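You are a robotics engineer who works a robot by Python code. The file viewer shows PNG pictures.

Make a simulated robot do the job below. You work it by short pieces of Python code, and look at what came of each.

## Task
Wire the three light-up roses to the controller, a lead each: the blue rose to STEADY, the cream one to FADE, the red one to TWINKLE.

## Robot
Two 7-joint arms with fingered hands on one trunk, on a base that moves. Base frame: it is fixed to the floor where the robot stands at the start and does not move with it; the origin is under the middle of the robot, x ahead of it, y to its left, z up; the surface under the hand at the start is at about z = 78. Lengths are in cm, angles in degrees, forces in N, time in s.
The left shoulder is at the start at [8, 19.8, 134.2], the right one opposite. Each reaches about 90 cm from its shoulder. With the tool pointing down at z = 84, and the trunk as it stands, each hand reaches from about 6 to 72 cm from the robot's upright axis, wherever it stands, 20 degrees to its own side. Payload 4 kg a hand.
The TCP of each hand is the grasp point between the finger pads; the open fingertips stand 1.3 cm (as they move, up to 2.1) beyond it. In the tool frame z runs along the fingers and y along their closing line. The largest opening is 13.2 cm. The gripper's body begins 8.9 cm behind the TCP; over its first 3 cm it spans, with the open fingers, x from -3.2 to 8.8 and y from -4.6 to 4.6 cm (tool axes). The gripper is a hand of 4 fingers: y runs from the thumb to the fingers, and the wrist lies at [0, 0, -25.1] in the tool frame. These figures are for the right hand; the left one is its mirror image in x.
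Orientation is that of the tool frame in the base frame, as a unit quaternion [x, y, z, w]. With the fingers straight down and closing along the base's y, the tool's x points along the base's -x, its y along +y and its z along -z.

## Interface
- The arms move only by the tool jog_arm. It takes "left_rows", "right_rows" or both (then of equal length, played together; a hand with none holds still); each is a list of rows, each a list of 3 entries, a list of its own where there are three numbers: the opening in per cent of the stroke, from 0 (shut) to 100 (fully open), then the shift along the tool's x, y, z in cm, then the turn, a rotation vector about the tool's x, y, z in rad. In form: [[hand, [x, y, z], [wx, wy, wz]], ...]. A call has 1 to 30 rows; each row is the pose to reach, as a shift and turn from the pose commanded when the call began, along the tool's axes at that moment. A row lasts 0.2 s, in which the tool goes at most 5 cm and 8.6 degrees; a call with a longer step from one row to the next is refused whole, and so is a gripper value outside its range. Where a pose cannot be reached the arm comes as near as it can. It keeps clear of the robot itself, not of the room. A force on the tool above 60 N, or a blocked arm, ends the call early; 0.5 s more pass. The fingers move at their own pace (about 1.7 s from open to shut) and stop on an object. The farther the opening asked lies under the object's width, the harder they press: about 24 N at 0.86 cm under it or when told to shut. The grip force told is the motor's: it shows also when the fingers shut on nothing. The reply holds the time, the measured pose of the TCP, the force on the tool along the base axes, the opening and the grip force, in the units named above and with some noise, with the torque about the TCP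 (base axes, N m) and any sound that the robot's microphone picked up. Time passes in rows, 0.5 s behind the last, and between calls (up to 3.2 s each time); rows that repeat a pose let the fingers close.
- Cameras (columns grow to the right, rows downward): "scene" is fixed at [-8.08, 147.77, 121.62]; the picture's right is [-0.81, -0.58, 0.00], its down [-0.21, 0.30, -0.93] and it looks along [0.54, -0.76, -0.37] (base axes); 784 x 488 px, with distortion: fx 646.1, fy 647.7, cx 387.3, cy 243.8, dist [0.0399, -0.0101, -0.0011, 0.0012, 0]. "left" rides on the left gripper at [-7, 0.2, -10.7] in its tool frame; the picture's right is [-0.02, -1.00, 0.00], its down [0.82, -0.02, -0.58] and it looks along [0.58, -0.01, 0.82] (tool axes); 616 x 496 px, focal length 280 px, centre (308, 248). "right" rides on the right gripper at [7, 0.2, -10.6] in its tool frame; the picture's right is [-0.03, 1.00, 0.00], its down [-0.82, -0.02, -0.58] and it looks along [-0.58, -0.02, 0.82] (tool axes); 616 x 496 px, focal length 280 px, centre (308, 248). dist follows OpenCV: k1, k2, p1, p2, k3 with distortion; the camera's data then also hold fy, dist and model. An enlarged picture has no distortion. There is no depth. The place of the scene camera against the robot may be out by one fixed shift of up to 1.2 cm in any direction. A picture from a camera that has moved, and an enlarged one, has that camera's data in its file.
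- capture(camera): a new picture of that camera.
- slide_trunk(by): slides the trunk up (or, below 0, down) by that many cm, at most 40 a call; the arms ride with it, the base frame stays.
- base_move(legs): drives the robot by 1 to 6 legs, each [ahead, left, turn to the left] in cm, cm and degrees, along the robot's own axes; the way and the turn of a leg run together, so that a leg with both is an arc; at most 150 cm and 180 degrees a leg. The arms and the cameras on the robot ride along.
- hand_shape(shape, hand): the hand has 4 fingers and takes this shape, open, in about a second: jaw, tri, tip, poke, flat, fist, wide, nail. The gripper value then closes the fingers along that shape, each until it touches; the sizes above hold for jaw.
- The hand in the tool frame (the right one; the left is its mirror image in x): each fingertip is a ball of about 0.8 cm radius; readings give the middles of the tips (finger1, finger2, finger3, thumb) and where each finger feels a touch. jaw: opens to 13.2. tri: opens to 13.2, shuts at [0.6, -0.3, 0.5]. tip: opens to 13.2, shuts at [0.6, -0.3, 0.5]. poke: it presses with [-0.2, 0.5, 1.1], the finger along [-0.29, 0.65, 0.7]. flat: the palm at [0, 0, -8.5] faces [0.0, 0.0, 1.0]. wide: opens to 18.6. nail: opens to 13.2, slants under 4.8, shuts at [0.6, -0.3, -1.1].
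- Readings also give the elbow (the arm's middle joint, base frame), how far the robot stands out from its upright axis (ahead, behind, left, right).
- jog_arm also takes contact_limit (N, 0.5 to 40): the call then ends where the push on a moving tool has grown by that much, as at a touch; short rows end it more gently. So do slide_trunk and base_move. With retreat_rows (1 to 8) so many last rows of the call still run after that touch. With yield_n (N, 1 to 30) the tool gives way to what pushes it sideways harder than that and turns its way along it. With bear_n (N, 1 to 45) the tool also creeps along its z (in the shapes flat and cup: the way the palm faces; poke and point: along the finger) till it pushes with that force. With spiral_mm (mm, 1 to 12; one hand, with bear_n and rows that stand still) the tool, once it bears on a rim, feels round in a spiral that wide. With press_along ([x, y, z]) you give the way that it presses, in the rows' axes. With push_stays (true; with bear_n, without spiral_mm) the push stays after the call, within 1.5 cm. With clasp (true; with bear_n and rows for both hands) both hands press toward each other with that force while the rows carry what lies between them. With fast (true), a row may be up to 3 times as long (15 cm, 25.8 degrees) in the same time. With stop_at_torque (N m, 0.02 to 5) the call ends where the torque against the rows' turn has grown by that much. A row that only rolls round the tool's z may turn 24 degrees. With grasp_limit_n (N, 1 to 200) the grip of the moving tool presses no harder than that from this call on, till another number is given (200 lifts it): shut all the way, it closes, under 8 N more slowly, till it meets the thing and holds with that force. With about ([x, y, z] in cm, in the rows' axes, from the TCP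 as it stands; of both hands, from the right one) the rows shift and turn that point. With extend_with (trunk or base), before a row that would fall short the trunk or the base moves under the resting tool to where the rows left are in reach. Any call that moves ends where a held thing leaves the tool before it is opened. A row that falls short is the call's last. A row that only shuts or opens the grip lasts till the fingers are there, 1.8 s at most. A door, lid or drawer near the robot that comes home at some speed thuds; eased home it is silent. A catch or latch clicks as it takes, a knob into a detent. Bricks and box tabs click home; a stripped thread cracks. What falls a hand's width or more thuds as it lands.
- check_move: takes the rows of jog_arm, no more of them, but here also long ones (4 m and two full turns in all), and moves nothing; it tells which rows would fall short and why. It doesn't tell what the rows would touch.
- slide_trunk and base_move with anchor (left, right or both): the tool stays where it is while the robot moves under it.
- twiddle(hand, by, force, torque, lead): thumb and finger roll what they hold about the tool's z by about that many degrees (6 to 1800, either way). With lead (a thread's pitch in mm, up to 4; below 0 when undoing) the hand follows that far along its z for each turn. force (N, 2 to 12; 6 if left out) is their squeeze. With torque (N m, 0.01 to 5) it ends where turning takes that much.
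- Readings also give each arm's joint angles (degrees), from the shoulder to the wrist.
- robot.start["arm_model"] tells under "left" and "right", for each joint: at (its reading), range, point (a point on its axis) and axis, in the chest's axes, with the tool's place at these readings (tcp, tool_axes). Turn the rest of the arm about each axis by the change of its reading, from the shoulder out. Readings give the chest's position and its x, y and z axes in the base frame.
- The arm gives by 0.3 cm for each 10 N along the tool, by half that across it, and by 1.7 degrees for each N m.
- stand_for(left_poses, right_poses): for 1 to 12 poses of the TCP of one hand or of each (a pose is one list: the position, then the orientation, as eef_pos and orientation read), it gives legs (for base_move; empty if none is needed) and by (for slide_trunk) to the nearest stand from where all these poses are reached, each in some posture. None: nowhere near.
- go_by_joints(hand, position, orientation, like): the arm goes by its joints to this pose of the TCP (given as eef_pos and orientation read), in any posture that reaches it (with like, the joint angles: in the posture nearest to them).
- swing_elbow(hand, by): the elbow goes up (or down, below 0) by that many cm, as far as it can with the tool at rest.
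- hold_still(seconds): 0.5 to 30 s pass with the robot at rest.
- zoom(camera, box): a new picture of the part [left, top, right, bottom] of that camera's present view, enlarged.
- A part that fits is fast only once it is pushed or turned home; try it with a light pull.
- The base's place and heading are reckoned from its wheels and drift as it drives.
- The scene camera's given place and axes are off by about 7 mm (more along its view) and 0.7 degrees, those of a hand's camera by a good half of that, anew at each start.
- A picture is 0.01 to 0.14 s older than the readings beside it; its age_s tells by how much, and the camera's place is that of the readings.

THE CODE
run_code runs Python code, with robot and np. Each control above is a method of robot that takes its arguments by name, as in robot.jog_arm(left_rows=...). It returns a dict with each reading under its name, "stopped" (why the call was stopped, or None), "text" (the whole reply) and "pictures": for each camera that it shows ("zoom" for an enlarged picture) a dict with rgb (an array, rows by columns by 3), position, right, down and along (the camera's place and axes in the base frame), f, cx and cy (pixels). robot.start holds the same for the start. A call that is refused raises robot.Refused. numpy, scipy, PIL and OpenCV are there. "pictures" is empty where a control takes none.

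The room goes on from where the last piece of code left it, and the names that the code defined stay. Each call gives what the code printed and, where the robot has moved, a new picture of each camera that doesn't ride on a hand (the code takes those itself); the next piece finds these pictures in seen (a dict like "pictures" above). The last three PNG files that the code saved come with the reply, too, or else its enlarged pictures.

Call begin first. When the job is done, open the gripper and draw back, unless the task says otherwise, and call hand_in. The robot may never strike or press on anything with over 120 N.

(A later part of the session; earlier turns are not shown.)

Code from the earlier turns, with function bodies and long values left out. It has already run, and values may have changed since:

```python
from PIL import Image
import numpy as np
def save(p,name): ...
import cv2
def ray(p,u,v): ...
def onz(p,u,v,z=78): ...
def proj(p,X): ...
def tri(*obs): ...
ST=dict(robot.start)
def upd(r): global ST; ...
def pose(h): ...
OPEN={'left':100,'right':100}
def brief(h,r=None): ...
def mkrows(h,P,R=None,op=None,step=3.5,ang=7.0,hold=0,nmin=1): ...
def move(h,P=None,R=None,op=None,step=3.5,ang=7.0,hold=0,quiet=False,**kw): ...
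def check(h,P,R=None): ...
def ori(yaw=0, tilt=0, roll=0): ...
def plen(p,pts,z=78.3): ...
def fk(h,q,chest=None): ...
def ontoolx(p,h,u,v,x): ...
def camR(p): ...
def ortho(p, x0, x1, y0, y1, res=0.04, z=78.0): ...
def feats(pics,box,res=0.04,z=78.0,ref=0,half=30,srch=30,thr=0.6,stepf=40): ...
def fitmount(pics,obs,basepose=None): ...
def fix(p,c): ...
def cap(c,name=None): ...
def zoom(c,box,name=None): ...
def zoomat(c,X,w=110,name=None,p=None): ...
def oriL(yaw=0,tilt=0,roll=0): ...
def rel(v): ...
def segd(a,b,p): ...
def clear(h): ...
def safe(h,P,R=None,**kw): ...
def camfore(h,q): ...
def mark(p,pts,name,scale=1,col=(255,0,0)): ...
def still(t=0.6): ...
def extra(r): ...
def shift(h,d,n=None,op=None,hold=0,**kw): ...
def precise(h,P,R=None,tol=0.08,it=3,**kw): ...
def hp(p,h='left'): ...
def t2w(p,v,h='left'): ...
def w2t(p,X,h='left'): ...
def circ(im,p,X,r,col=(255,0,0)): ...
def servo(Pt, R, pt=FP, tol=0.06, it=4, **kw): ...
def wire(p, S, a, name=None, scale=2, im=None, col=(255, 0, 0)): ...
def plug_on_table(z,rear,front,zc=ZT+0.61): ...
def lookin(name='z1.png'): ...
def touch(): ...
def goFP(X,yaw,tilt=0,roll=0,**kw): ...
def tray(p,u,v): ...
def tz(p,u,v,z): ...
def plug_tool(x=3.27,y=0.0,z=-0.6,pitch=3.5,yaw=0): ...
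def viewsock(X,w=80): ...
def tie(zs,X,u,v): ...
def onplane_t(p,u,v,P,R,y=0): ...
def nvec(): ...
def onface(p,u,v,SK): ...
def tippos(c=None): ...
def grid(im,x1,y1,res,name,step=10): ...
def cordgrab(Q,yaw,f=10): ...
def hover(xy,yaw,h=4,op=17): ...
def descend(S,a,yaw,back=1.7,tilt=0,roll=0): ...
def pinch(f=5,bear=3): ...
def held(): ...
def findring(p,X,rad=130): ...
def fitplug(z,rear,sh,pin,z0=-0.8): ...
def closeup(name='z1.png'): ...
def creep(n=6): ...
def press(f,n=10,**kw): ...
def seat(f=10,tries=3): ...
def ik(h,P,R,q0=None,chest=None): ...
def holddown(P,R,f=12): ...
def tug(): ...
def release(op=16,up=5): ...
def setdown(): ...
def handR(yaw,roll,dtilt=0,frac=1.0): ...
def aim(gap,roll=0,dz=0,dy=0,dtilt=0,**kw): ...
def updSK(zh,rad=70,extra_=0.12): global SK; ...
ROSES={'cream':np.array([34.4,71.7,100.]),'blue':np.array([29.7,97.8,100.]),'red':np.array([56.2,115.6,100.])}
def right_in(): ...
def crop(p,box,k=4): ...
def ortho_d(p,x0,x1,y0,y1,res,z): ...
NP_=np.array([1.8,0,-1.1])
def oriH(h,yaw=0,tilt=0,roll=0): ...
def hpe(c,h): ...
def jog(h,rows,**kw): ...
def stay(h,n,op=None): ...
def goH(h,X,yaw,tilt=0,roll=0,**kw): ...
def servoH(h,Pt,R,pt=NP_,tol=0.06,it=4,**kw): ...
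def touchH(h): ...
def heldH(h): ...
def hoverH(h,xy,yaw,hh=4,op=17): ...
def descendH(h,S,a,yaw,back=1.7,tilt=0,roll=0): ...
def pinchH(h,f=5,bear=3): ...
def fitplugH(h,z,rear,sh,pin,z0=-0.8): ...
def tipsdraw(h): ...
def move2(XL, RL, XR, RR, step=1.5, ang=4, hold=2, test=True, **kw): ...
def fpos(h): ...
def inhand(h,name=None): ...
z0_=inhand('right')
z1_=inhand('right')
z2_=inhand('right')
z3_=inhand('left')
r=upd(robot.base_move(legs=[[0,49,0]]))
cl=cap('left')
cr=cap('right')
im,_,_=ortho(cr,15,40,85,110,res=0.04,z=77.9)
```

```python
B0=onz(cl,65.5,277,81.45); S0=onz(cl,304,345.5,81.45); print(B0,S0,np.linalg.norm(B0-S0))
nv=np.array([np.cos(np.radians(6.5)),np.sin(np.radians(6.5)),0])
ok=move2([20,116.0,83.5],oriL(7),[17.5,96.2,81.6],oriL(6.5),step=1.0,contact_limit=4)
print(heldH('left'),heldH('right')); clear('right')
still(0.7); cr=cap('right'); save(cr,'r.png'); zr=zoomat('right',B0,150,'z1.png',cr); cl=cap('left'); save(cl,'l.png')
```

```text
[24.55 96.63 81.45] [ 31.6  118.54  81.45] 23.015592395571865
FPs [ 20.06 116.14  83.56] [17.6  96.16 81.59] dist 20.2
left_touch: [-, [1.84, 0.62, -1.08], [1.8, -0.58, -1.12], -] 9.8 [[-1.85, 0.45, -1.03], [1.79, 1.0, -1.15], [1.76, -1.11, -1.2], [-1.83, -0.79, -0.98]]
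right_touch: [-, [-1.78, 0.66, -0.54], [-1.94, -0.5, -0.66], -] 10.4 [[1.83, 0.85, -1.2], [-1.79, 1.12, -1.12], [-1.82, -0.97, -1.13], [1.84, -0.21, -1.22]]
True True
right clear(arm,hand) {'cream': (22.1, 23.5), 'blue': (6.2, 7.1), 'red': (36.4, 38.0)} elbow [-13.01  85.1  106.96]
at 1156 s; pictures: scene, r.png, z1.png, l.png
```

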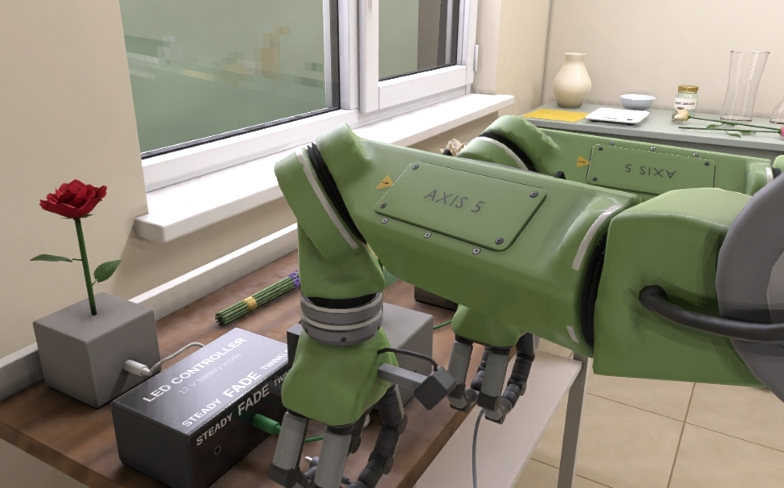

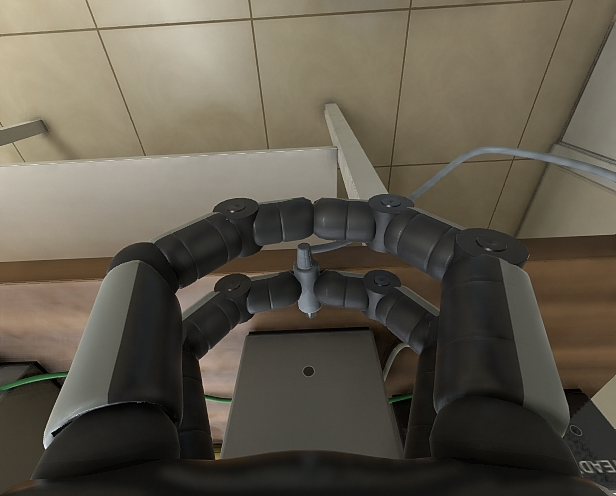

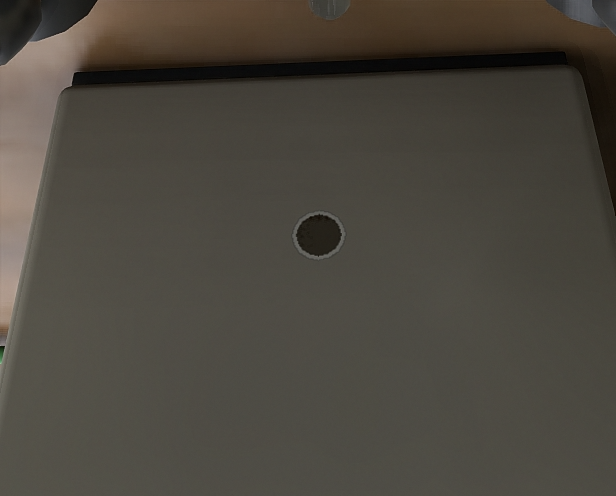

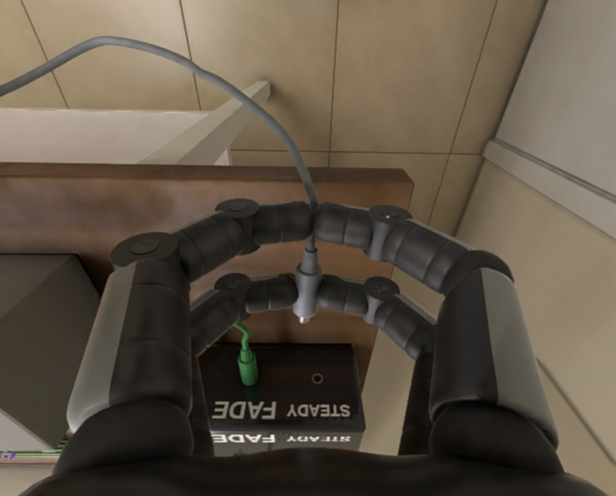

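```python
b=findring(zr,onz(zr,319,235.5,81.45),60); print(b)
SKB=onz(zr,b[1],b[2],81.45); print('SKB',SKB)
A=onz(zr,74,72,77.9); B=onz(zr,566,52,77.9); d=B-A; print(A,B,np.linalg.norm(d),'face yaw',np.degrees(np.arctan2(d[1],d[0]))-90)
o,dd=ray(zr,b[1],b[2]); print('ray',dd)
bl=findring(cl,onz(cl,317.5,379,81.45),20) if False else None
zl=zoomat('left',S0,80,None,cl); b2=findring(zl,S0,130); print(b2); SKS=onz(zl,b2[1],b2[2],81.45); print('SKS',SKS)
r=jog('right',stay('right',4,0),grasp_limit_n=12); heldH('right')
zin=inhand('right','z1.png')
```

```text
(np.float32(20.34715), np.float64(318.5), np.float64(234.5), np.float64(0.6900000000000001))
SKB [24.22 96.73 81.45]
[25.51 92.58 77.9 ] [ 24.18 100.95  77.9 ] 8.475155967554802 face yaw 9.021391263743396
ray [ 0.85  0.08 -0.52]
(np.float32(24.96814), np.float64(311.5), np.float64(244.5), np.float64(0.7300000000000001))
SKS [ 31.55 118.54  81.45]
right_touch: [-, [-1.82, 0.57, -0.58], [-1.81, -0.56, -0.6], -] 11.8 [[1.83, 0.85, -1.2], [-1.79, 1.12, -1.12], [-1.82, -0.97, -1.13], [1.84, -0.21, -1.22]]
at 1158 s; pictures: scene, z1.png
```

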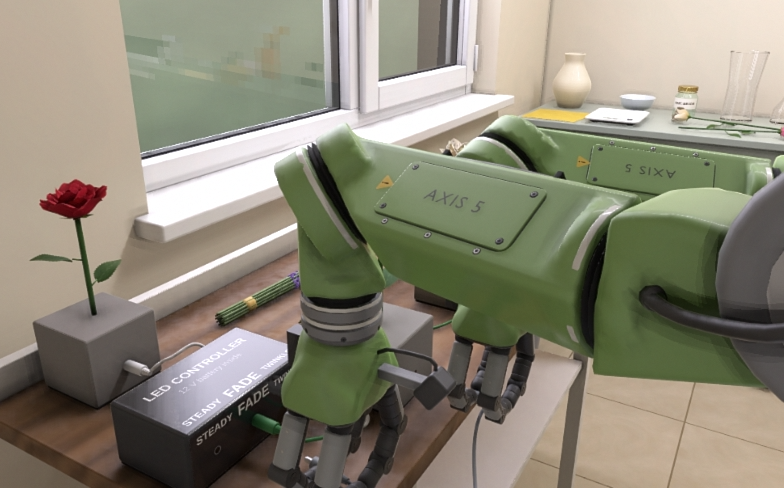

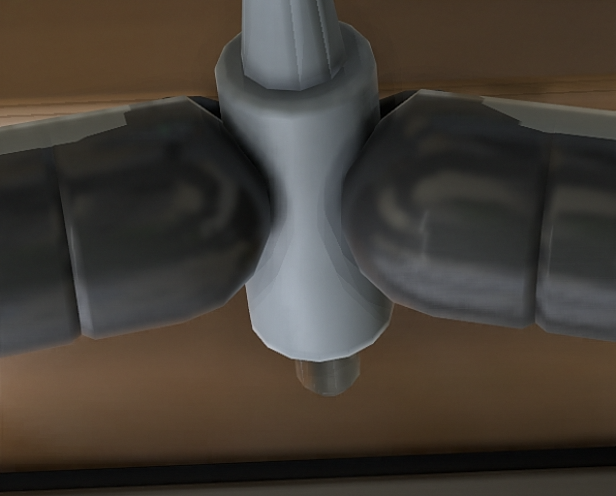

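```python
SR,AR=fitplugH('right',zin,(297,119),(321,361),(328,396),-0.68)
def viewsockH(h,X,w=80):
    still(0.7); c=cap(h); z=zoomat(h,X,w,None,c); b=findring(z,X); print('  ring',np.round(b,2)); return (z,b[1],b[2])
V=[viewsockH('right',SKB)]
for X,yw in [([19.3,93.5,82.0],8),([19.3,99,82.0],8),([19.6,96.2,81.5],8)]:
    goH('right',X,yw,step=1.0,contact_limit=4); V.append(viewsockH('right',SKB))
X,e=tri(*V); print(X,e)
for v_ in V: print(onz(v_[0],v_[1],v_[2],81.45),onz(v_[0],v_[1],v_[2],81.2))
Image.fromarray(np.vstack([np.hstack([mark(V[0][0],[X],None),mark(V[1][0],[X],None)]),np.hstack([mark(V[2][0],[X],None),mark(V[3][0],[X],None)])])).save('w.png')
```

```text
S [ 3.13 -0.17 -0.58] pitch 4.1 yaw -2.1 res [ 0.   -0.68 -0.05  2.31  0.05 -1.55]
  ring [ 21.36 305.5  250.5    0.68]
  ring [ 20.8  308.5  272.5    0.69]
  ring [ 21.83 316.5  269.5    0.68]
  ring [ 20.11 314.5  291.5    0.69]
[24.72 96.81 81.3 ] [0.13 0.04 0.02 0.13]
[24.23 96.74 81.45] [24.65 96.77 81.2 ]
[24.53 96.79 81.45] [24.89 96.9  81.2 ]
[24.48 96.81 81.45] [24.84 96.79 81.2 ]
[24.73 96.81 81.45] [25.09 96.85 81.2 ]
at 1167 s; pictures: scene, w.png
```

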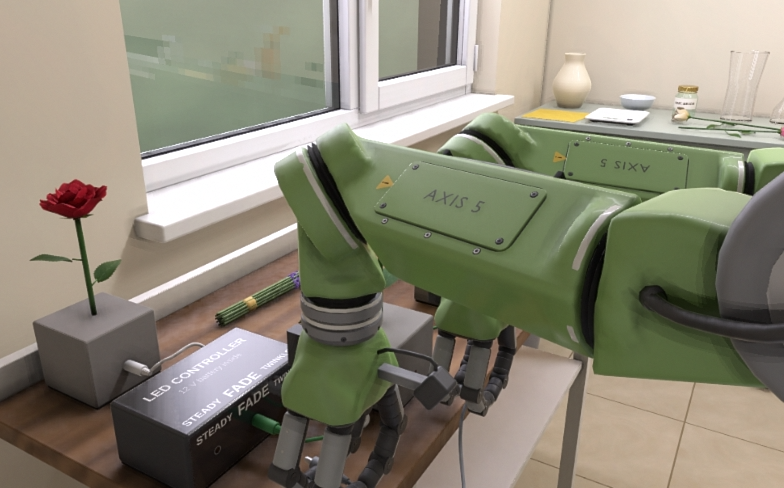

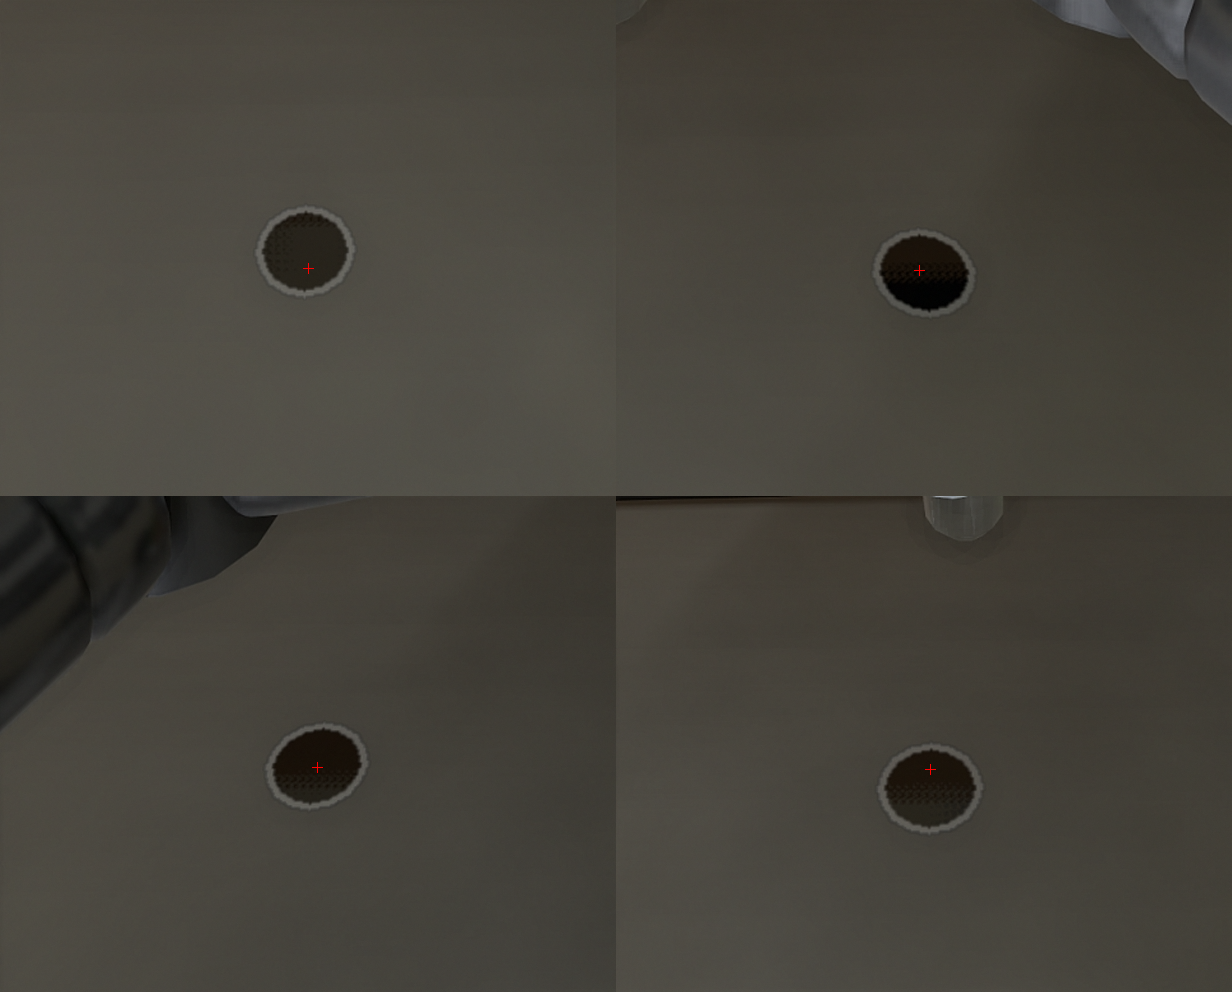

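```python
H='right'; ST_,AT_=SR,AR; SK=np.array([24.75,96.81,81.32]); YAW=8.8; FR=0.75
CB={'left':[272,290,344,348],'right':[274,290,346,348]}
def aimH(gap,roll=0,dz=0,dy=0,dtilt=0,**kw):
    n=nvec(); l=np.array([-n[1],n[0],0])
    return servoH(H,SK-n*gap+[0,0,dz]+l*dy,handR(YAW,roll,dtilt,FR),pt=ST_+0.95*AT_,**kw)
def tipposH(c=None):
    c=c or cap(H); P,R=hpe(c,H); T=P+R.apply(ST_+0.95*AT_)-SK; n=nvec(); return np.array([T@n,T@np.array([-n[1],n[0],0]),T[2]])
def closeupH(name='z1.png'):
    still(0.6); zh=zoom(H,CB[H]); P,R=hpe(zh,H); im=wire(zh,P+R.apply(ST_),R.apply(AT_))
    l=np.array([-np.sin(np.radians(YAW)),np.cos(np.radians(YAW)),0])
    for t in np.linspace(0,2*np.pi,36):
        u,v=proj(zh,SK+0.35*(np.cos(t)*l+np.sin(t)*np.array([0,0,1.])))*2; cv2.circle(im,(int(u),int(v)),1,(0,255,255),-1)
    Image.fromarray(im[:800,200:1032]).save(name); return zh
def meanF(t=0.6):
    r=upd(robot.hold_still(seconds=t)); return np.array(r.get(H+'_mean force',r[H+'_wrist_force']))
def creepH(n=6):
    for i in range(n):
        r=shift(H,nvec()*0.15,n=1); F=meanF(); T=tipposH(); print(T,F)
        if F@nvec()<-1.5 or T[0]>0.25: break
def pressH(f,n=10,**kw):
    ax=pose(H)[1].inv().apply(nvec())
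    r=jog(H,stay(H,n),bear_n=f,press_along=[float(x) for x in ax],**kw)
    h=[l for l in r['text'].split('\n') if l.startswith('heard')]
    print('press',f,'tip',tipposH(),'F',r.get(H+'_mean force'),h,r['stopped'],touchH(H)); return bool(h)
def tugH():
    F=meanF()
    for i in range(9):
        shift(H,-nvec()*(0.2 if F@nvec()<-5 else 0.1),n=1); F=meanF()
        if F@nvec()>1.3: break
    print('  pull %.1f'%(F@nvec()),F,tipposH())
ROSES['blue']=np.array([29.2,97.5,100.3]) if len(ROSES['blue'])==3 else ROSES['blue']
print(ROSES)
aimH(1.3,contact_limit=3,it=2)
aimH(0.6,contact_limit=3); clear('right')
zh=closeupH(); updSK(zh,extra_=0.0); print(tipposH(),heldH('left'))
save(cap('right'),'r.png'); save(cap('left'),'l.png')
```

```text
{'cream': array([ 34.4,  71.7, 100. ]), 'blue': array([ 29.2,  97.5, 100.3]), 'red': array([ 56.2, 115.6, 100. ])}
servo err [ 0.01 -0.   -0.08] ang 0.2 F [0.9, 0.3, 0.4]
servo err [-0.12 -0.1  -0.05] ang 0.2 F [0.6, 0.7, -0.4]
right clear(arm,hand) {'cream': (20.5, 21.7), 'blue': (3.1, 3.5), 'red': (33.9, 35.2)} elbow [-10.42  85.79 107.46]
ring [ 15.01 318.5  264.5    0.7 ] SK [24.76 96.88 81.34]
left_touch: [-, [1.9, 0.57, -1.12], [1.82, -0.56, -1.06], -] 10.1 [[-1.85, 0.45, -1.03], [1.79, 1.0, -1.15], [1.76, -1.11, -1.2], [-1.83, -0.79, -0.98]]
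[-0.49  0.02  0.03] True
at 1172 s; pictures: scene, z1.png, r.png, l.png
```

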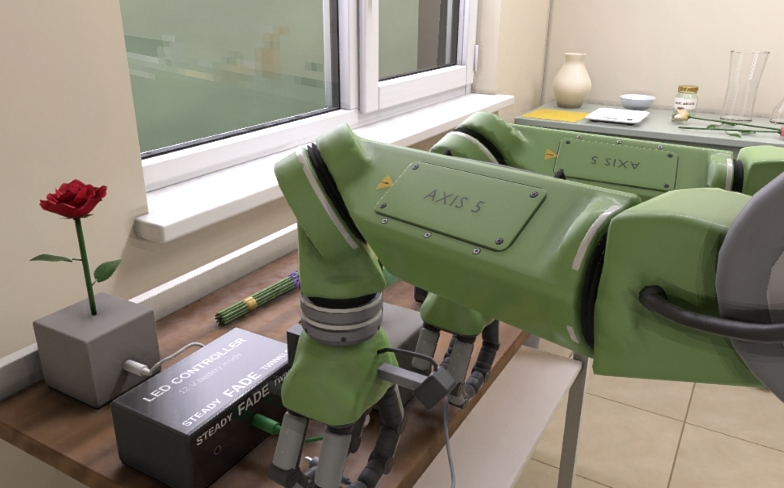

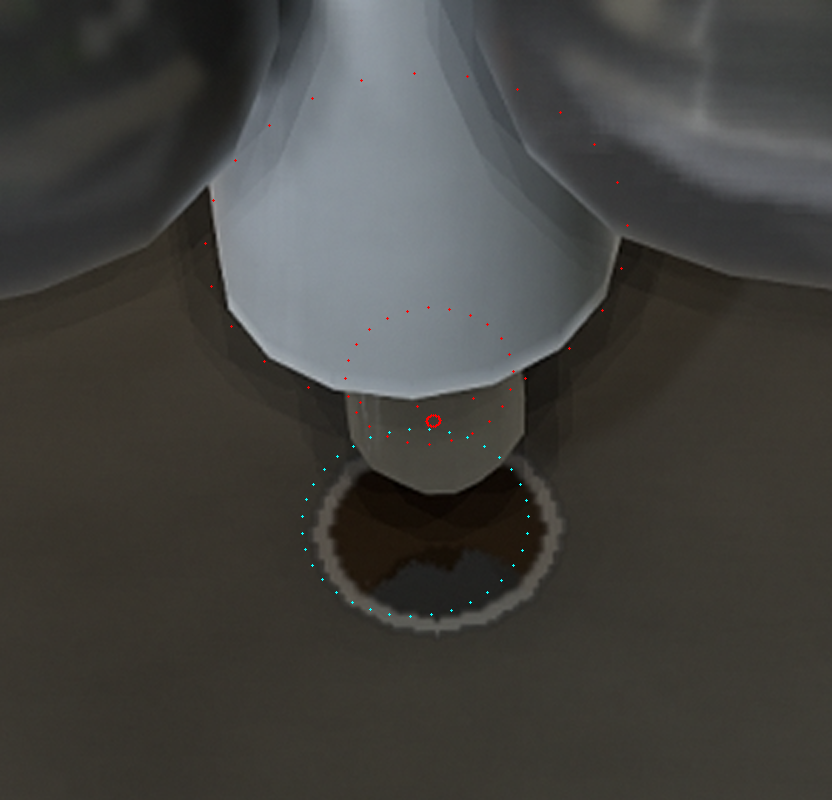

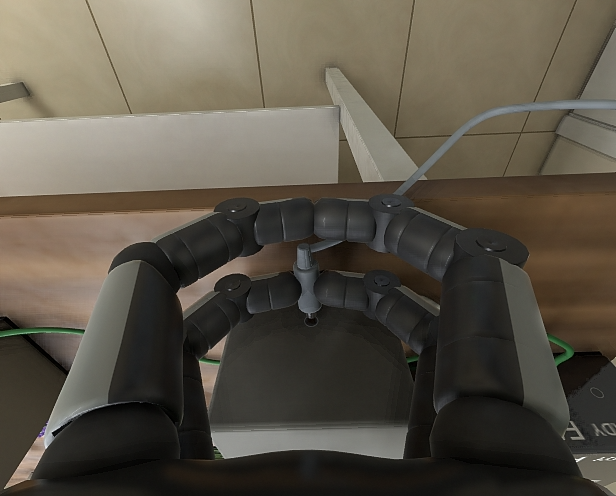

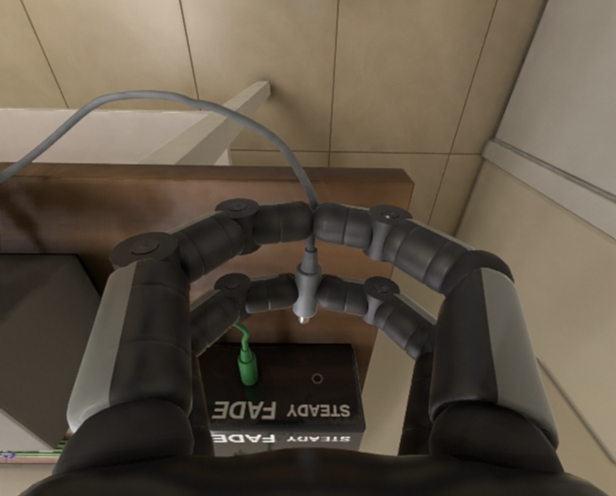

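```python
creepH(); zh=closeupH(); print(findring(zh,SK,70))
```

```text
[-0.46  0.03  0.08] [ 0.15  0.3  -0.37]
[-0.25 -0.09 -0.02] [0.11 0.3  0.19]
[-0.16 -0.03  0.01] [-1.54 -0.69 -0.33]
(np.float32(10.8222885), np.float64(318.5), np.float64(215.5), np.float64(0.7100000000000001))
at 1176 s; pictures: scene, z1.png
```

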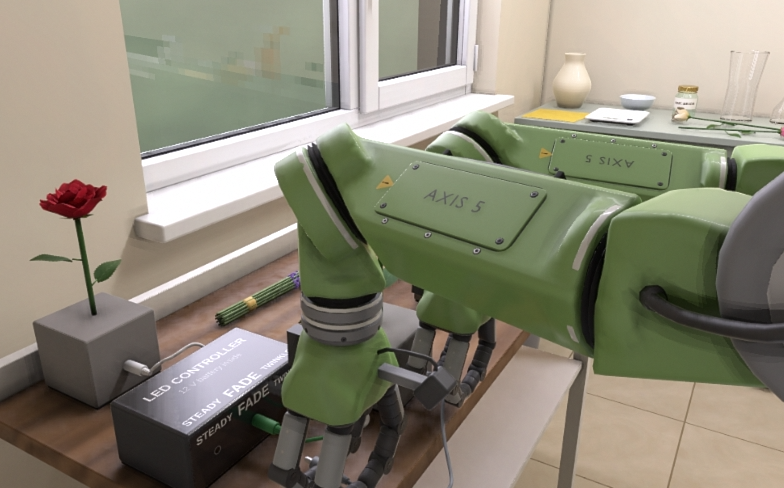

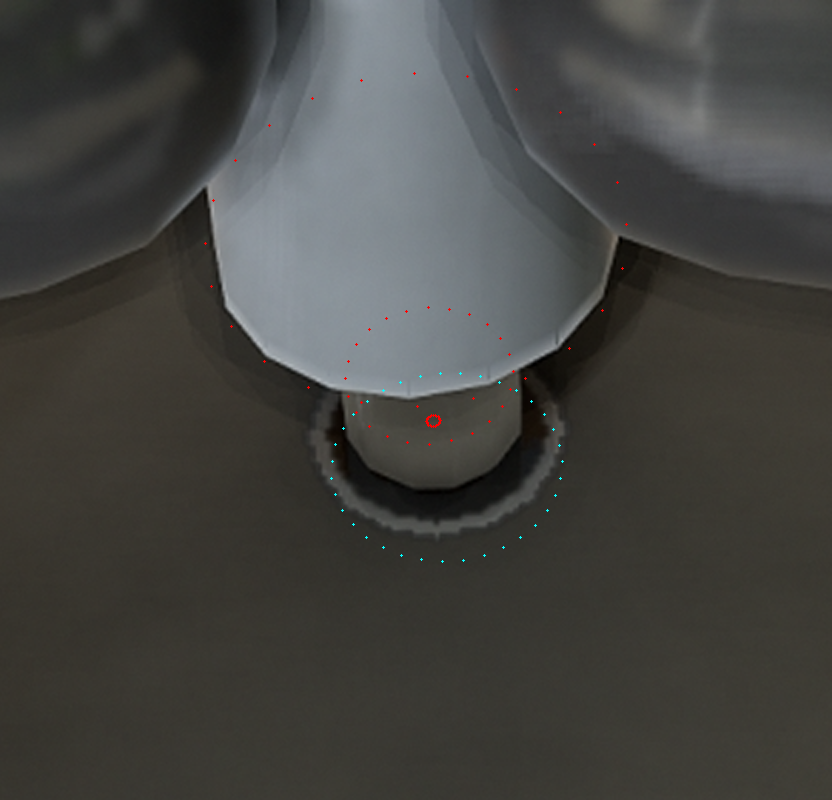

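```python
sn=pressH(6,8)
for f in (8,9,10):
    if sn or tipposH()[0]>1.15: break
    sn=pressH(f,10)
zh=closeupH(); print(sn); save(cap('right'),'r.png'); clear('right')
```

```text
press 6 tip [ 0.21 -0.05  0.03] F [-3.67, -0.82, 0.01] [] None right_touch: [-, [-1.72, 0.62, -0.66], [-1.76, -0.63, -0.62], -]
press 8 tip [0.56 0.07 0.04] F [-6.75, -1.12, 0.88] [] None right_touch: [-, [-2.07, 0.43, -0.59], [-2.04, -0.51, -0.6], -]
press 9 tip [ 0.82  0.1  -0.02] F [-7.83, -0.09, 2.25] [] None right_touch: [-, [-2.13, 0.63, -0.45], [-2.06, -0.63, -0.47], -]
press 10 tip [0.96 0.06 0.1 ] F [-8.96, -0.37, 3.74] [] None right_touch: [-, [-2.26, 0.59, -0.45], [-2.11, -0.55, -0.5], -]
False
right clear(arm,hand) {'cream': (19.8, 21.1), 'blue': (1.7, 1.8), 'red': (32.4, 33.6)} elbow [ -8.82  86.25 107.98]
at 1186 s; pictures: scene, z1.png, r.png
```

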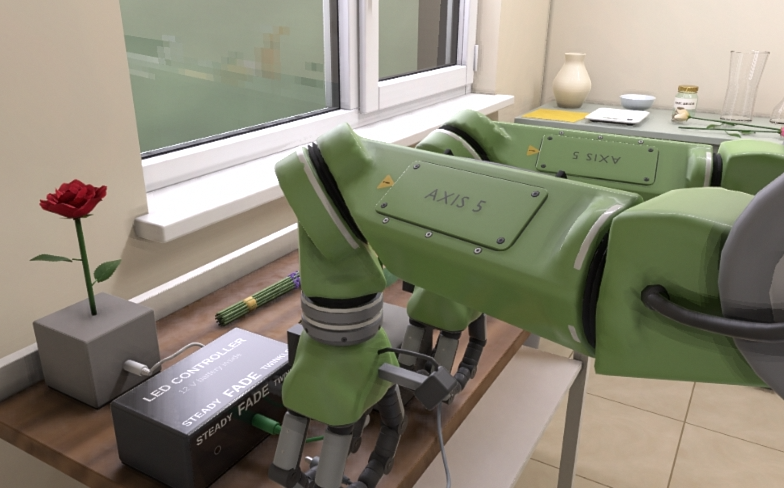

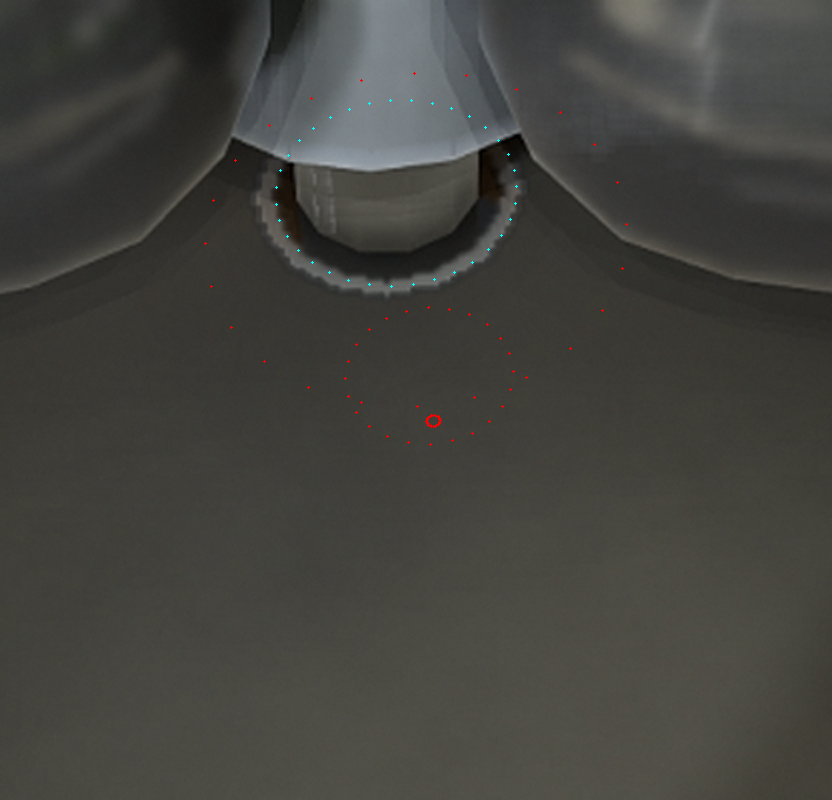

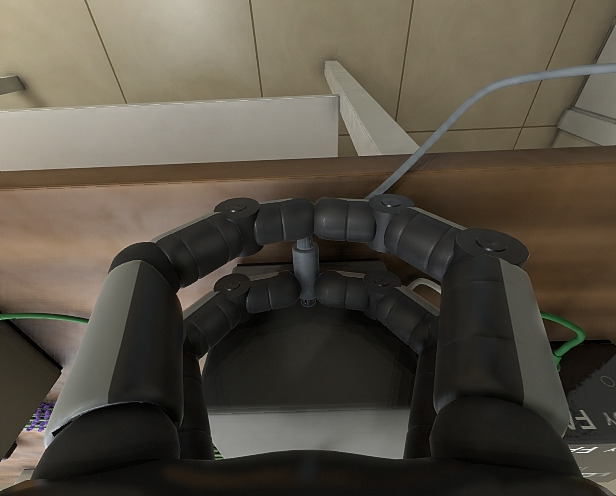

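```python
F=meanF(); print(F,tipposH())
for i in range(6):
    if F@nvec()>-2.0: break
    shift('right',-nvec()*0.1+[0,0,0.04 if F[2]>1 else 0],n=1); F=meanF(); print(F,tipposH())
z0_=zoom('right',[248,225,368,335])
r=jog('right',stay('right',6,0),grasp_limit_n=1); print(meanF(),touchH('right'),ST['right_gripper_force'],ST['right_fingertips'])
z1_=zoom('right',[248,225,368,335])
shift('right',-nvec()*0.3,n=3); print(meanF(),tipposH(),touchH('right'))
z2_=zoom('right',[248,225,368,335])
Image.fromarray(np.hstack([z0_['rgb'][:,100:516],z1_['rgb'][:,100:516],z2_['rgb'][:,100:516]]).astype('uint8')).save('w.png')
```

```text
[-8.86 -0.72  3.58] [1.   0.06 0.1 ]
[-6.52 -0.38  2.86] [1.   0.07 0.11]
[-4.81  0.27  2.33] [0.99 0.06 0.12]
[-1.37  0.98  0.8 ] [1.02 0.08 0.13]
[-0.33 -0.02  1.8 ] right_touch: [-, [-2.0, 0.52, -0.62], [-1.83, -0.58, -0.58], -] 1.0 [[1.8, 1.08, -1.07], [-1.85, 1.04, -1.07], [-1.75, -1.08, -1.15], [1.89, -0.24, -1.13]]
[0.98 0.21 1.64] [ 0.71 -0.14  0.21] right_touch: [-, [-1.99, 0.62, -0.41], [-1.56, -0.52, -0.45], -]
at 1193 s; pictures: scene, w.png
```

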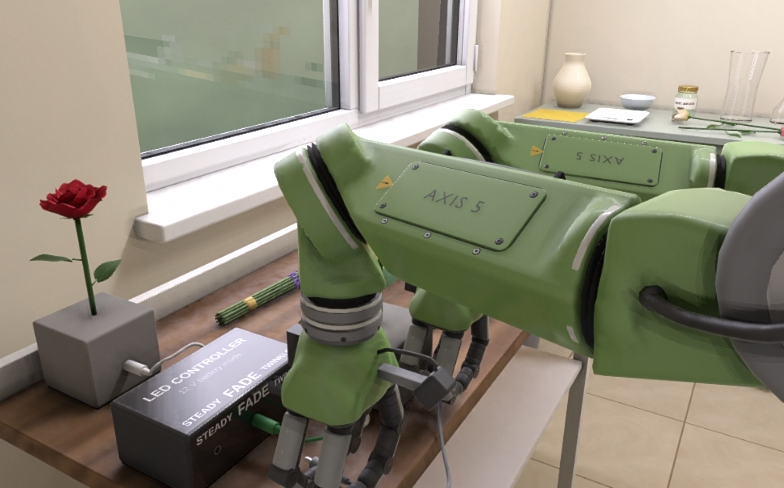

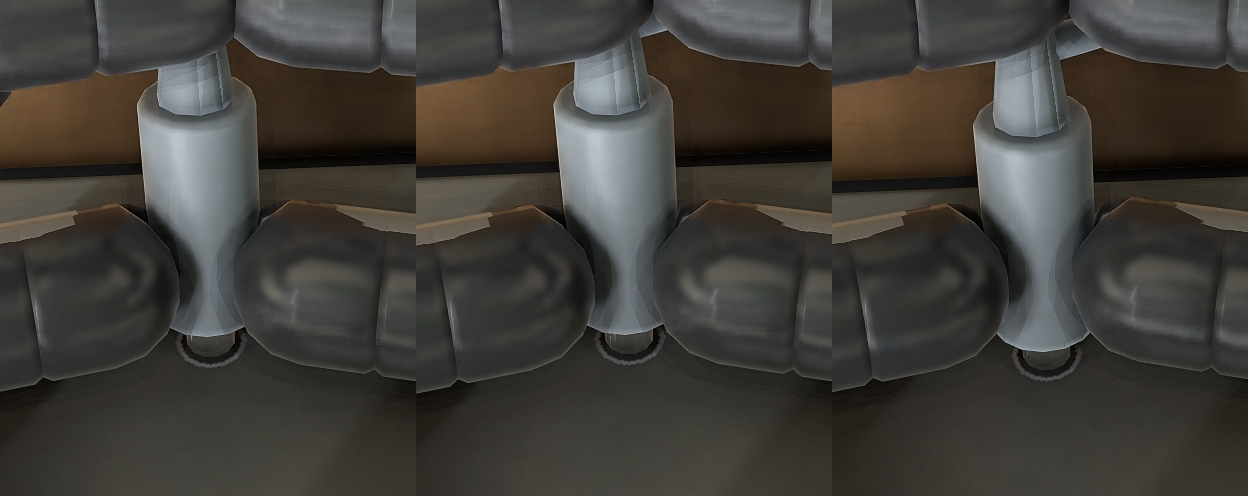

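```python
c=cap('right'); P,R=hpe(c,'right'); print('FP',P+R.apply(NP_),'rel',P+R.apply(NP_)-SK)
r=shift('right',[0,0,0],op=16,hold=5,grasp_limit_n=200); print(meanF(),touchH('right'),ST['right_fingertips'])
z0_=zoom('right',[248,225,368,335])
G=SK-nvec()*(0.55+1.75)+[0,0,0.12]
servoH('right',G,oriL(YAW,2.0,0),tol=0.07,it=3,contact_limit=2)
still(0.6); z1_=zoom('right',[248,225,368,335]); print(touchH('right'))
im=wire(z1_,SK-nvec()*0.55,nvec(),scale=1)
Image.fromarray(np.hstack([z0_['rgb'],im]).astype('uint8')).save('w.png')
```

```text
FP [23.22 96.36 82.01] rel [-1.54 -0.52  0.67]
[ 0.15 -0.23  0.  ] no touch [[1.8, 1.9, -1.05], [-1.76, 1.8, -1.04], [-1.75, -1.82, -1.04], [1.95, -1.91, -1.11]]
servo err [-0.03  0.14 -0.01] ang 0.2 F [-0.6, 0.3, 0.0]
no touch
at 1198 s; pictures: scene, w.png
```

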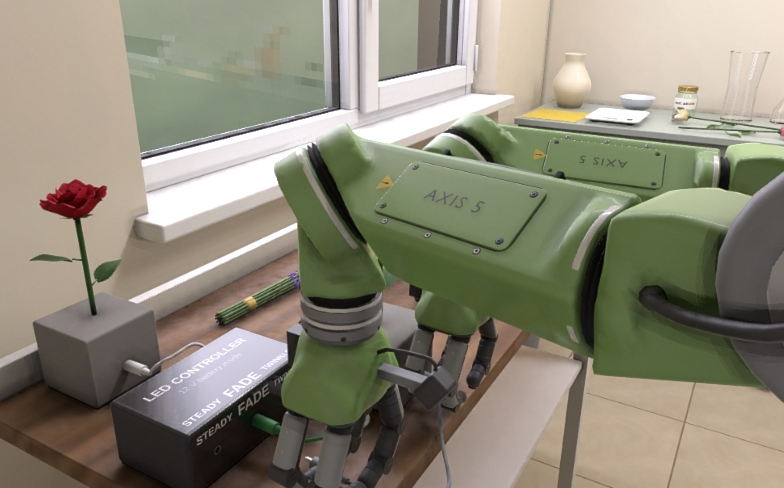

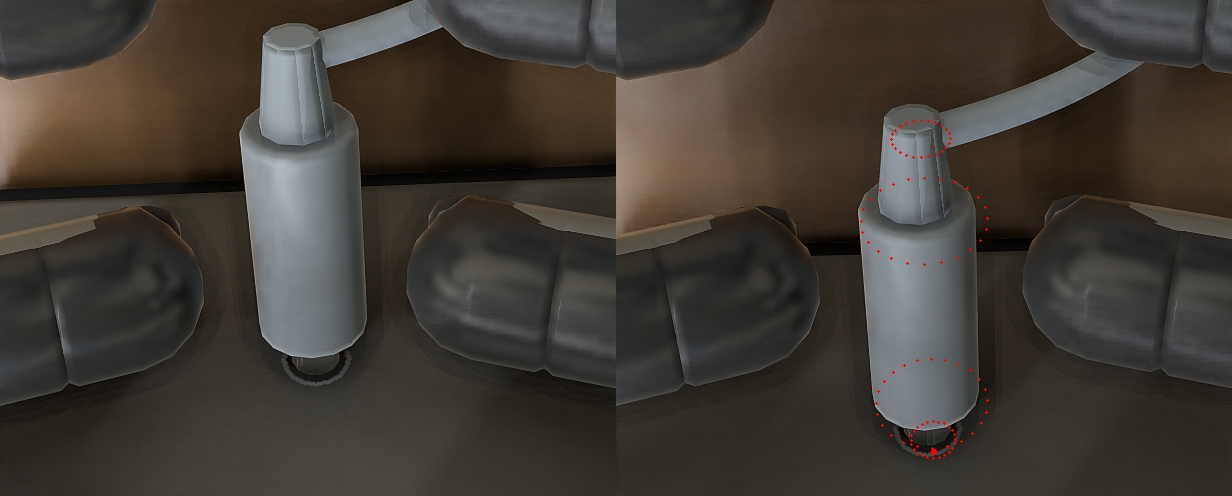

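```python
def touchavg(h,n=4):
    T=[];F=[]
    for i in range(n):
        r=upd(robot.hold_still(seconds=0.5)); t=r.get(h+'_touch'); F.append(r.get(h+'_mean force',r[h+'_wrist_force']))
        if t: T.append([x if x is not None else [np.nan]*3 for x in t])
    return (np.nanmean(np.array(T,float),0) if T else None),np.mean(F,0)
import warnings; warnings.filterwarnings('ignore')
r=jog('right',stay('right',10,0),grasp_limit_n=2); OPEN['right']=0
print(touchavg('right'),ST['right_fingertips'],ST['right_gripper_force'])
z1_=zoom('right',[248,225,368,335],'z1.png'); print(fpos('right'))
```

```text
(array([[  nan,   nan,   nan],
       [-1.9 ,  0.6 , -0.89],
       [-1.79, -0.49, -0.92],
       [  nan,   nan,   nan]]), array([-0.53,  0.11,  0.15])) [[1.82, 0.53, -1.11], [-1.77, 1.25, -1.08], [-1.8, -1.2, -1.07], [1.93, -0.71, -1.13]] 2.1
[22.33 96.32 81.5 ]
at 1203 s; pictures: scene, z1.png
```

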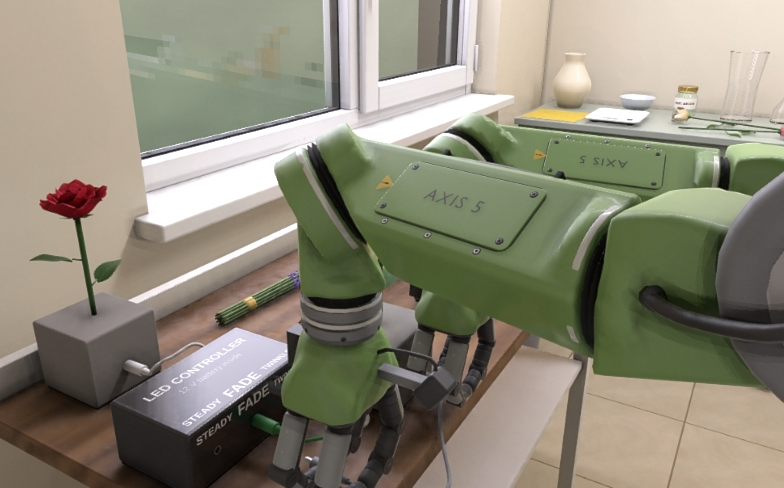

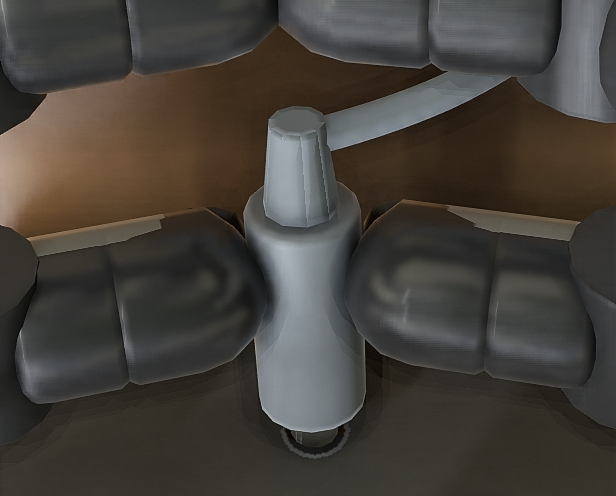

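```python
p_=fpos('right')
r=shift('right',[0,0,0],op=14,hold=4)
shift('right',np.array([0,0,-0.27])+nvec()*0.05,n=2,hold=2); still(0.5); print(fpos('right')-p_)
r=jog('right',stay('right',10,0),grasp_limit_n=2); OPEN['right']=0
print(touchavg('right'),ST['right_fingertips'],ST['right_gripper_force'])
r=jog('right',stay('right',6,0),grasp_limit_n=15)
print(touchavg('right'),ST['right_fingertips'],ST['right_gripper_force'])
z1_=zoom('right',[248,225,368,335],'z1.png'); print(fpos('right'))
```

```text
[ 0.16  0.07 -0.26]
(array([[  nan,   nan,   nan],
       [-1.82,  0.59, -1.01],
       [-1.82, -0.6 , -1.  ],
       [  nan,   nan,   nan]]), array([-0.11, -0.06,  0.14])) [[1.86, 0.52, -1.09], [-1.75, 1.12, -0.97], [-1.74, -1.2, -0.91], [1.91, -0.83, -1.06]] 2.0
(array([[  nan,   nan,   nan],
       [-1.75,  0.59, -1.12],
       [-1.82, -0.6 , -1.12],
       [  nan,   nan,   nan]]), array([-0.24,  0.02, -0.5 ])) [[1.91, 0.32, -1.05], [-1.77, 1.06, -1.09], [-1.79, -1.08, -1.14], [1.87, -0.69, -1.1]] 14.9
[22.48 96.39 81.23]
at 1215 s; pictures: scene, z1.png
```

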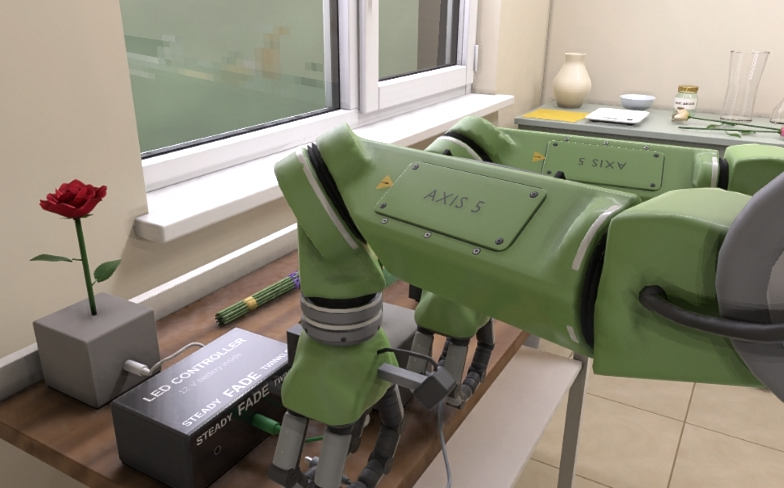

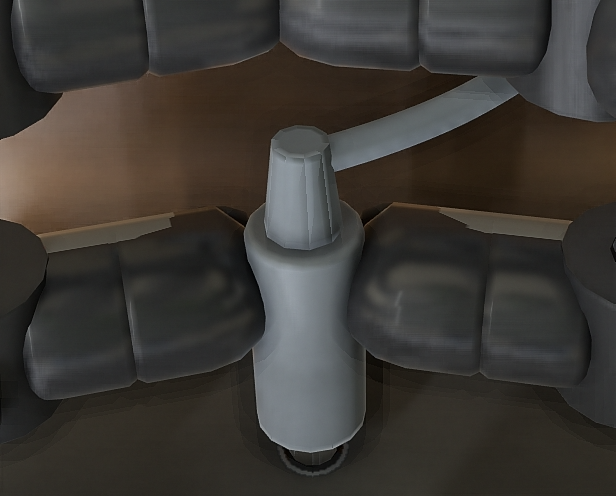

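```python
FP0=fpos('right'); ims=[]
def adv():
    c=cap(H); P,R=hpe(c,H); return (P+R.apply(NP_)-FP0)@nvec()
for f in (8,10,11):
    sn=pressH(f,10); a_=adv(); print('   advance %.2f'%a_); ims.append(zoom('right',[248,225,368,335])['rgb'][:,120:500])
    if sn or a_>0.95: break
Image.fromarray(np.hstack(ims).astype('uint8')).save('w.png'); clear('right')
```

```text
press 8 tip [ 0.14  0.   -0.75] F [-6.86, -1.08, -0.2] [] None right_touch: [-, [-1.88, 0.64, -1.1], [-1.83, -0.65, -1.07], -]
   advance 0.17
press 10 tip [ 0.35  0.15 -0.72] F [-8.69, -1.27, -0.01] [] None right_touch: [-, [-1.85, 0.61, -1.14], [-1.84, -0.56, -1.09], -]
   advance 0.38
press 11 tip [ 0.64  0.22 -0.73] F [-8.96, -1.62, 0.3] [] None right_touch: [-, [-1.81, 0.58, -1.09], [-1.8, -0.64, -1.06], -]
   advance 0.67
right clear(arm,hand) {'cream': (19.6, 21.1), 'blue': (1.0, 1.7), 'red': (32.0, 33.5)} elbow [ -8.51  86.38 107.91]
at 1222 s; pictures: scene, w.png
```

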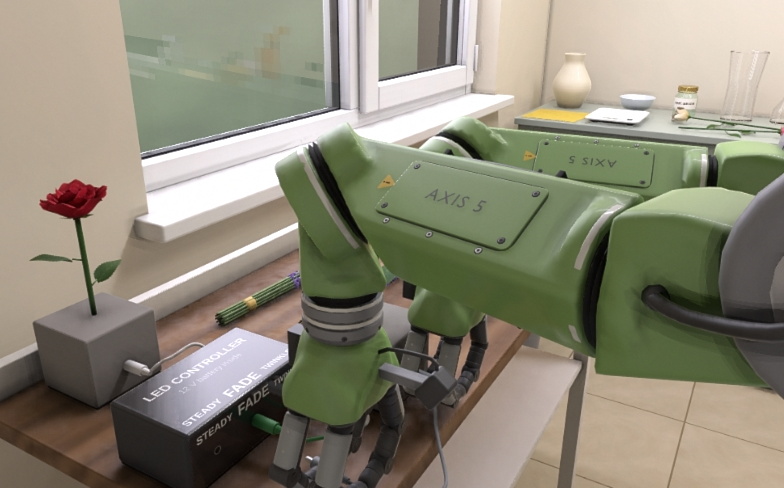

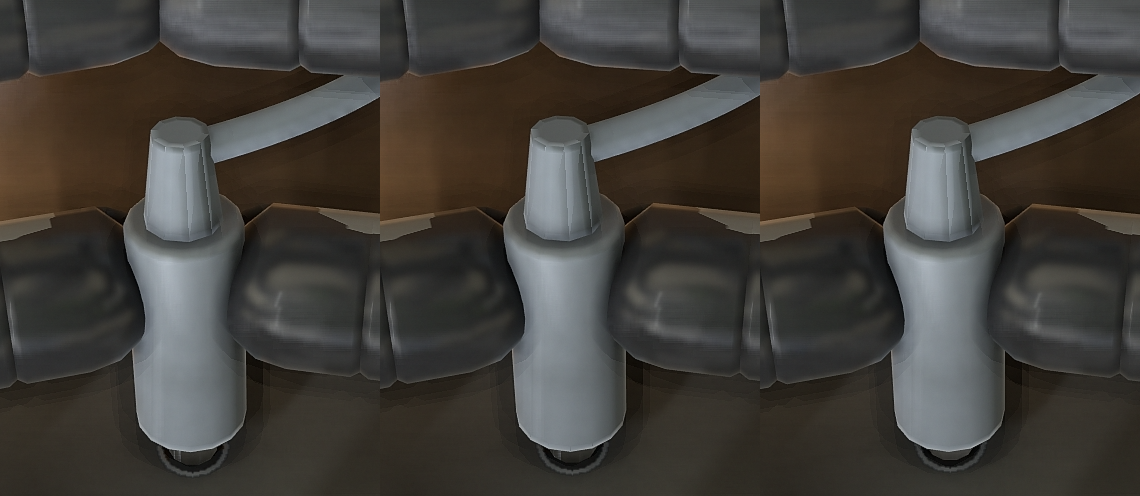

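```python
F=meanF(); print(F)
for i in range(6):
    if F@nvec()>-1.5: break
    shift('right',-nvec()*0.1,n=1); F=meanF(); print(F)
print(fpos('right'))
ok=goH('left',[25.5,116.5,84.0],7,step=1.0,contact_limit=3); print(ok,heldH('left'))
sc=cap('scene'); zs=zoomat('scene',[23,96.6,81.4],110,'z2.png',sc)
```

```text
[-9.83 -1.53  0.25]
[-8.89 -0.95  1.15]
[-6.15 -1.04 -0.09]
[-5.08 -0.71  0.12]
[-3.52 -0.78 -0.02]
[-1.55  0.09  1.18]
[-0.3   0.82 -0.1 ]
[23.06 96.49 81.27]
left_touch: [-, [1.88, 0.63, -1.12], [1.83, -0.59, -0.96], -] 9.3 [[-1.85, 0.45, -1.03], [1.79, 1.0, -1.15], [1.76, -1.11, -1.2], [-1.83, -0.79, -0.98]]
True True
at 1231 s; pictures: scene, z2.png
```

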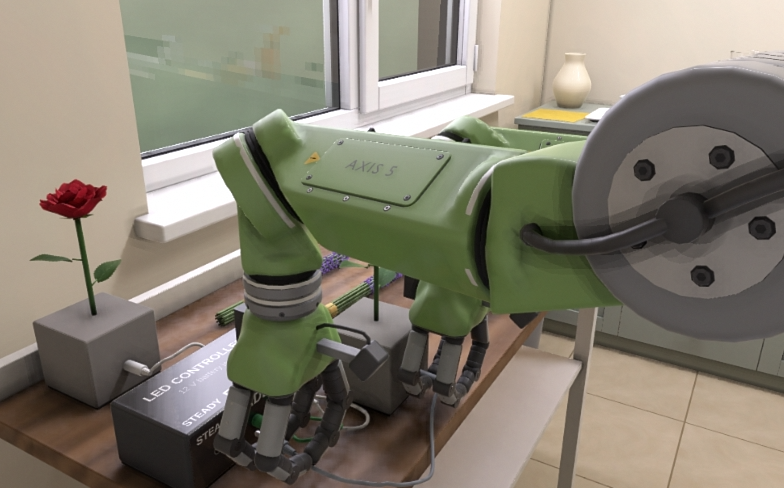

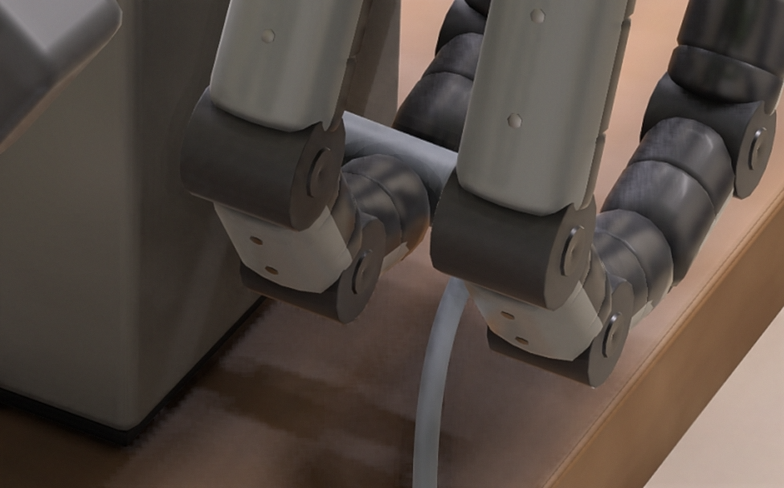

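```python
g=cv2.cvtColor(np.asarray(zs['rgb']).astype('uint8'),cv2.COLOR_RGB2GRAY).astype(float)
pts=[]
for u in range(349,455,5):
    v0=int(112+(u-345)*0.366); col=g[v0-9:v0+10,u-1:u+2].mean(1); d=np.abs(np.diff(col)); i=d.argmax(); pts.append((u,v0-9+i+1,d[i]))
pts=np.array(pts); m=pts[:,2]>8; k=np.polyfit(pts[m,0],pts[m,1],1); print('top edge slope',np.degrees(np.arctan(k[0])),m.sum(),np.round(pts[:,1]-np.polyval(k,pts[:,0]),1))
X0=onz(zs,400,150,81.9); print(X0)
for pit in (-10,-5,0,5,10):
    for yw in (5.5,8.8):
        a=np.array([np.cos(np.radians(yw))*np.cos(np.radians(pit)),np.sin(np.radians(yw))*np.cos(np.radians(pit)),np.sin(np.radians(pit))])
        d=proj(zs,X0-a)-proj(zs,X0+a); print('tip up',pit,'yaw',yw,'slope %.1f'%np.degrees(np.arctan2(d[1],d[0])))
A=onz(zs,130,447,77.9); B=onz(zs,0,407,77.9); C=onz(zs,262,303,77.9); print(A,B,C,np.degrees(np.arctan2(*(B-A)[1::-1])),np.degrees(np.arctan2(*(A-C)[1::-1]))-90)
Image.fromarray(cv2.resize(np.asarray(zs['rgb']).astype('uint8')[60:260,280:520],None,fx=4,fy=4,interpolation=cv2.INTER_CUBIC)).save('w.png')
```

```text
top edge slope 20.671539319622077 22 [-0.2 -0.1 -0.   0.1  0.2  0.3  0.4 -0.4 -0.3 -0.2 -0.1  0.   0.1  0.2  0.4  0.5 -0.4 -0.3 -0.2 -0.1  0.   0.1]
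[23.88 95.   81.9 ]
tip up -10 yaw 5.5 slope 7.9
tip up -10 yaw 8.8 slope 6.0
tip up -5 yaw 5.5 slope 12.6
tip up -5 yaw 8.8 slope 10.6
tip up 0 yaw 5.5 slope 17.1
tip up 0 yaw 8.8 slope 15.1
tip up 5 yaw 5.5 slope 21.4
tip up 5 yaw 8.8 slope 19.4
tip up 10 yaw 5.5 slope 25.6
tip up 10 yaw 8.8 slope 23.5
[26.09 99.14 77.9 ] [28.33 99.49 77.9 ] [26.53 94.79 77.9 ] 8.724219919137106 5.900660515405534
at 1231 s; pictures: w.png
```

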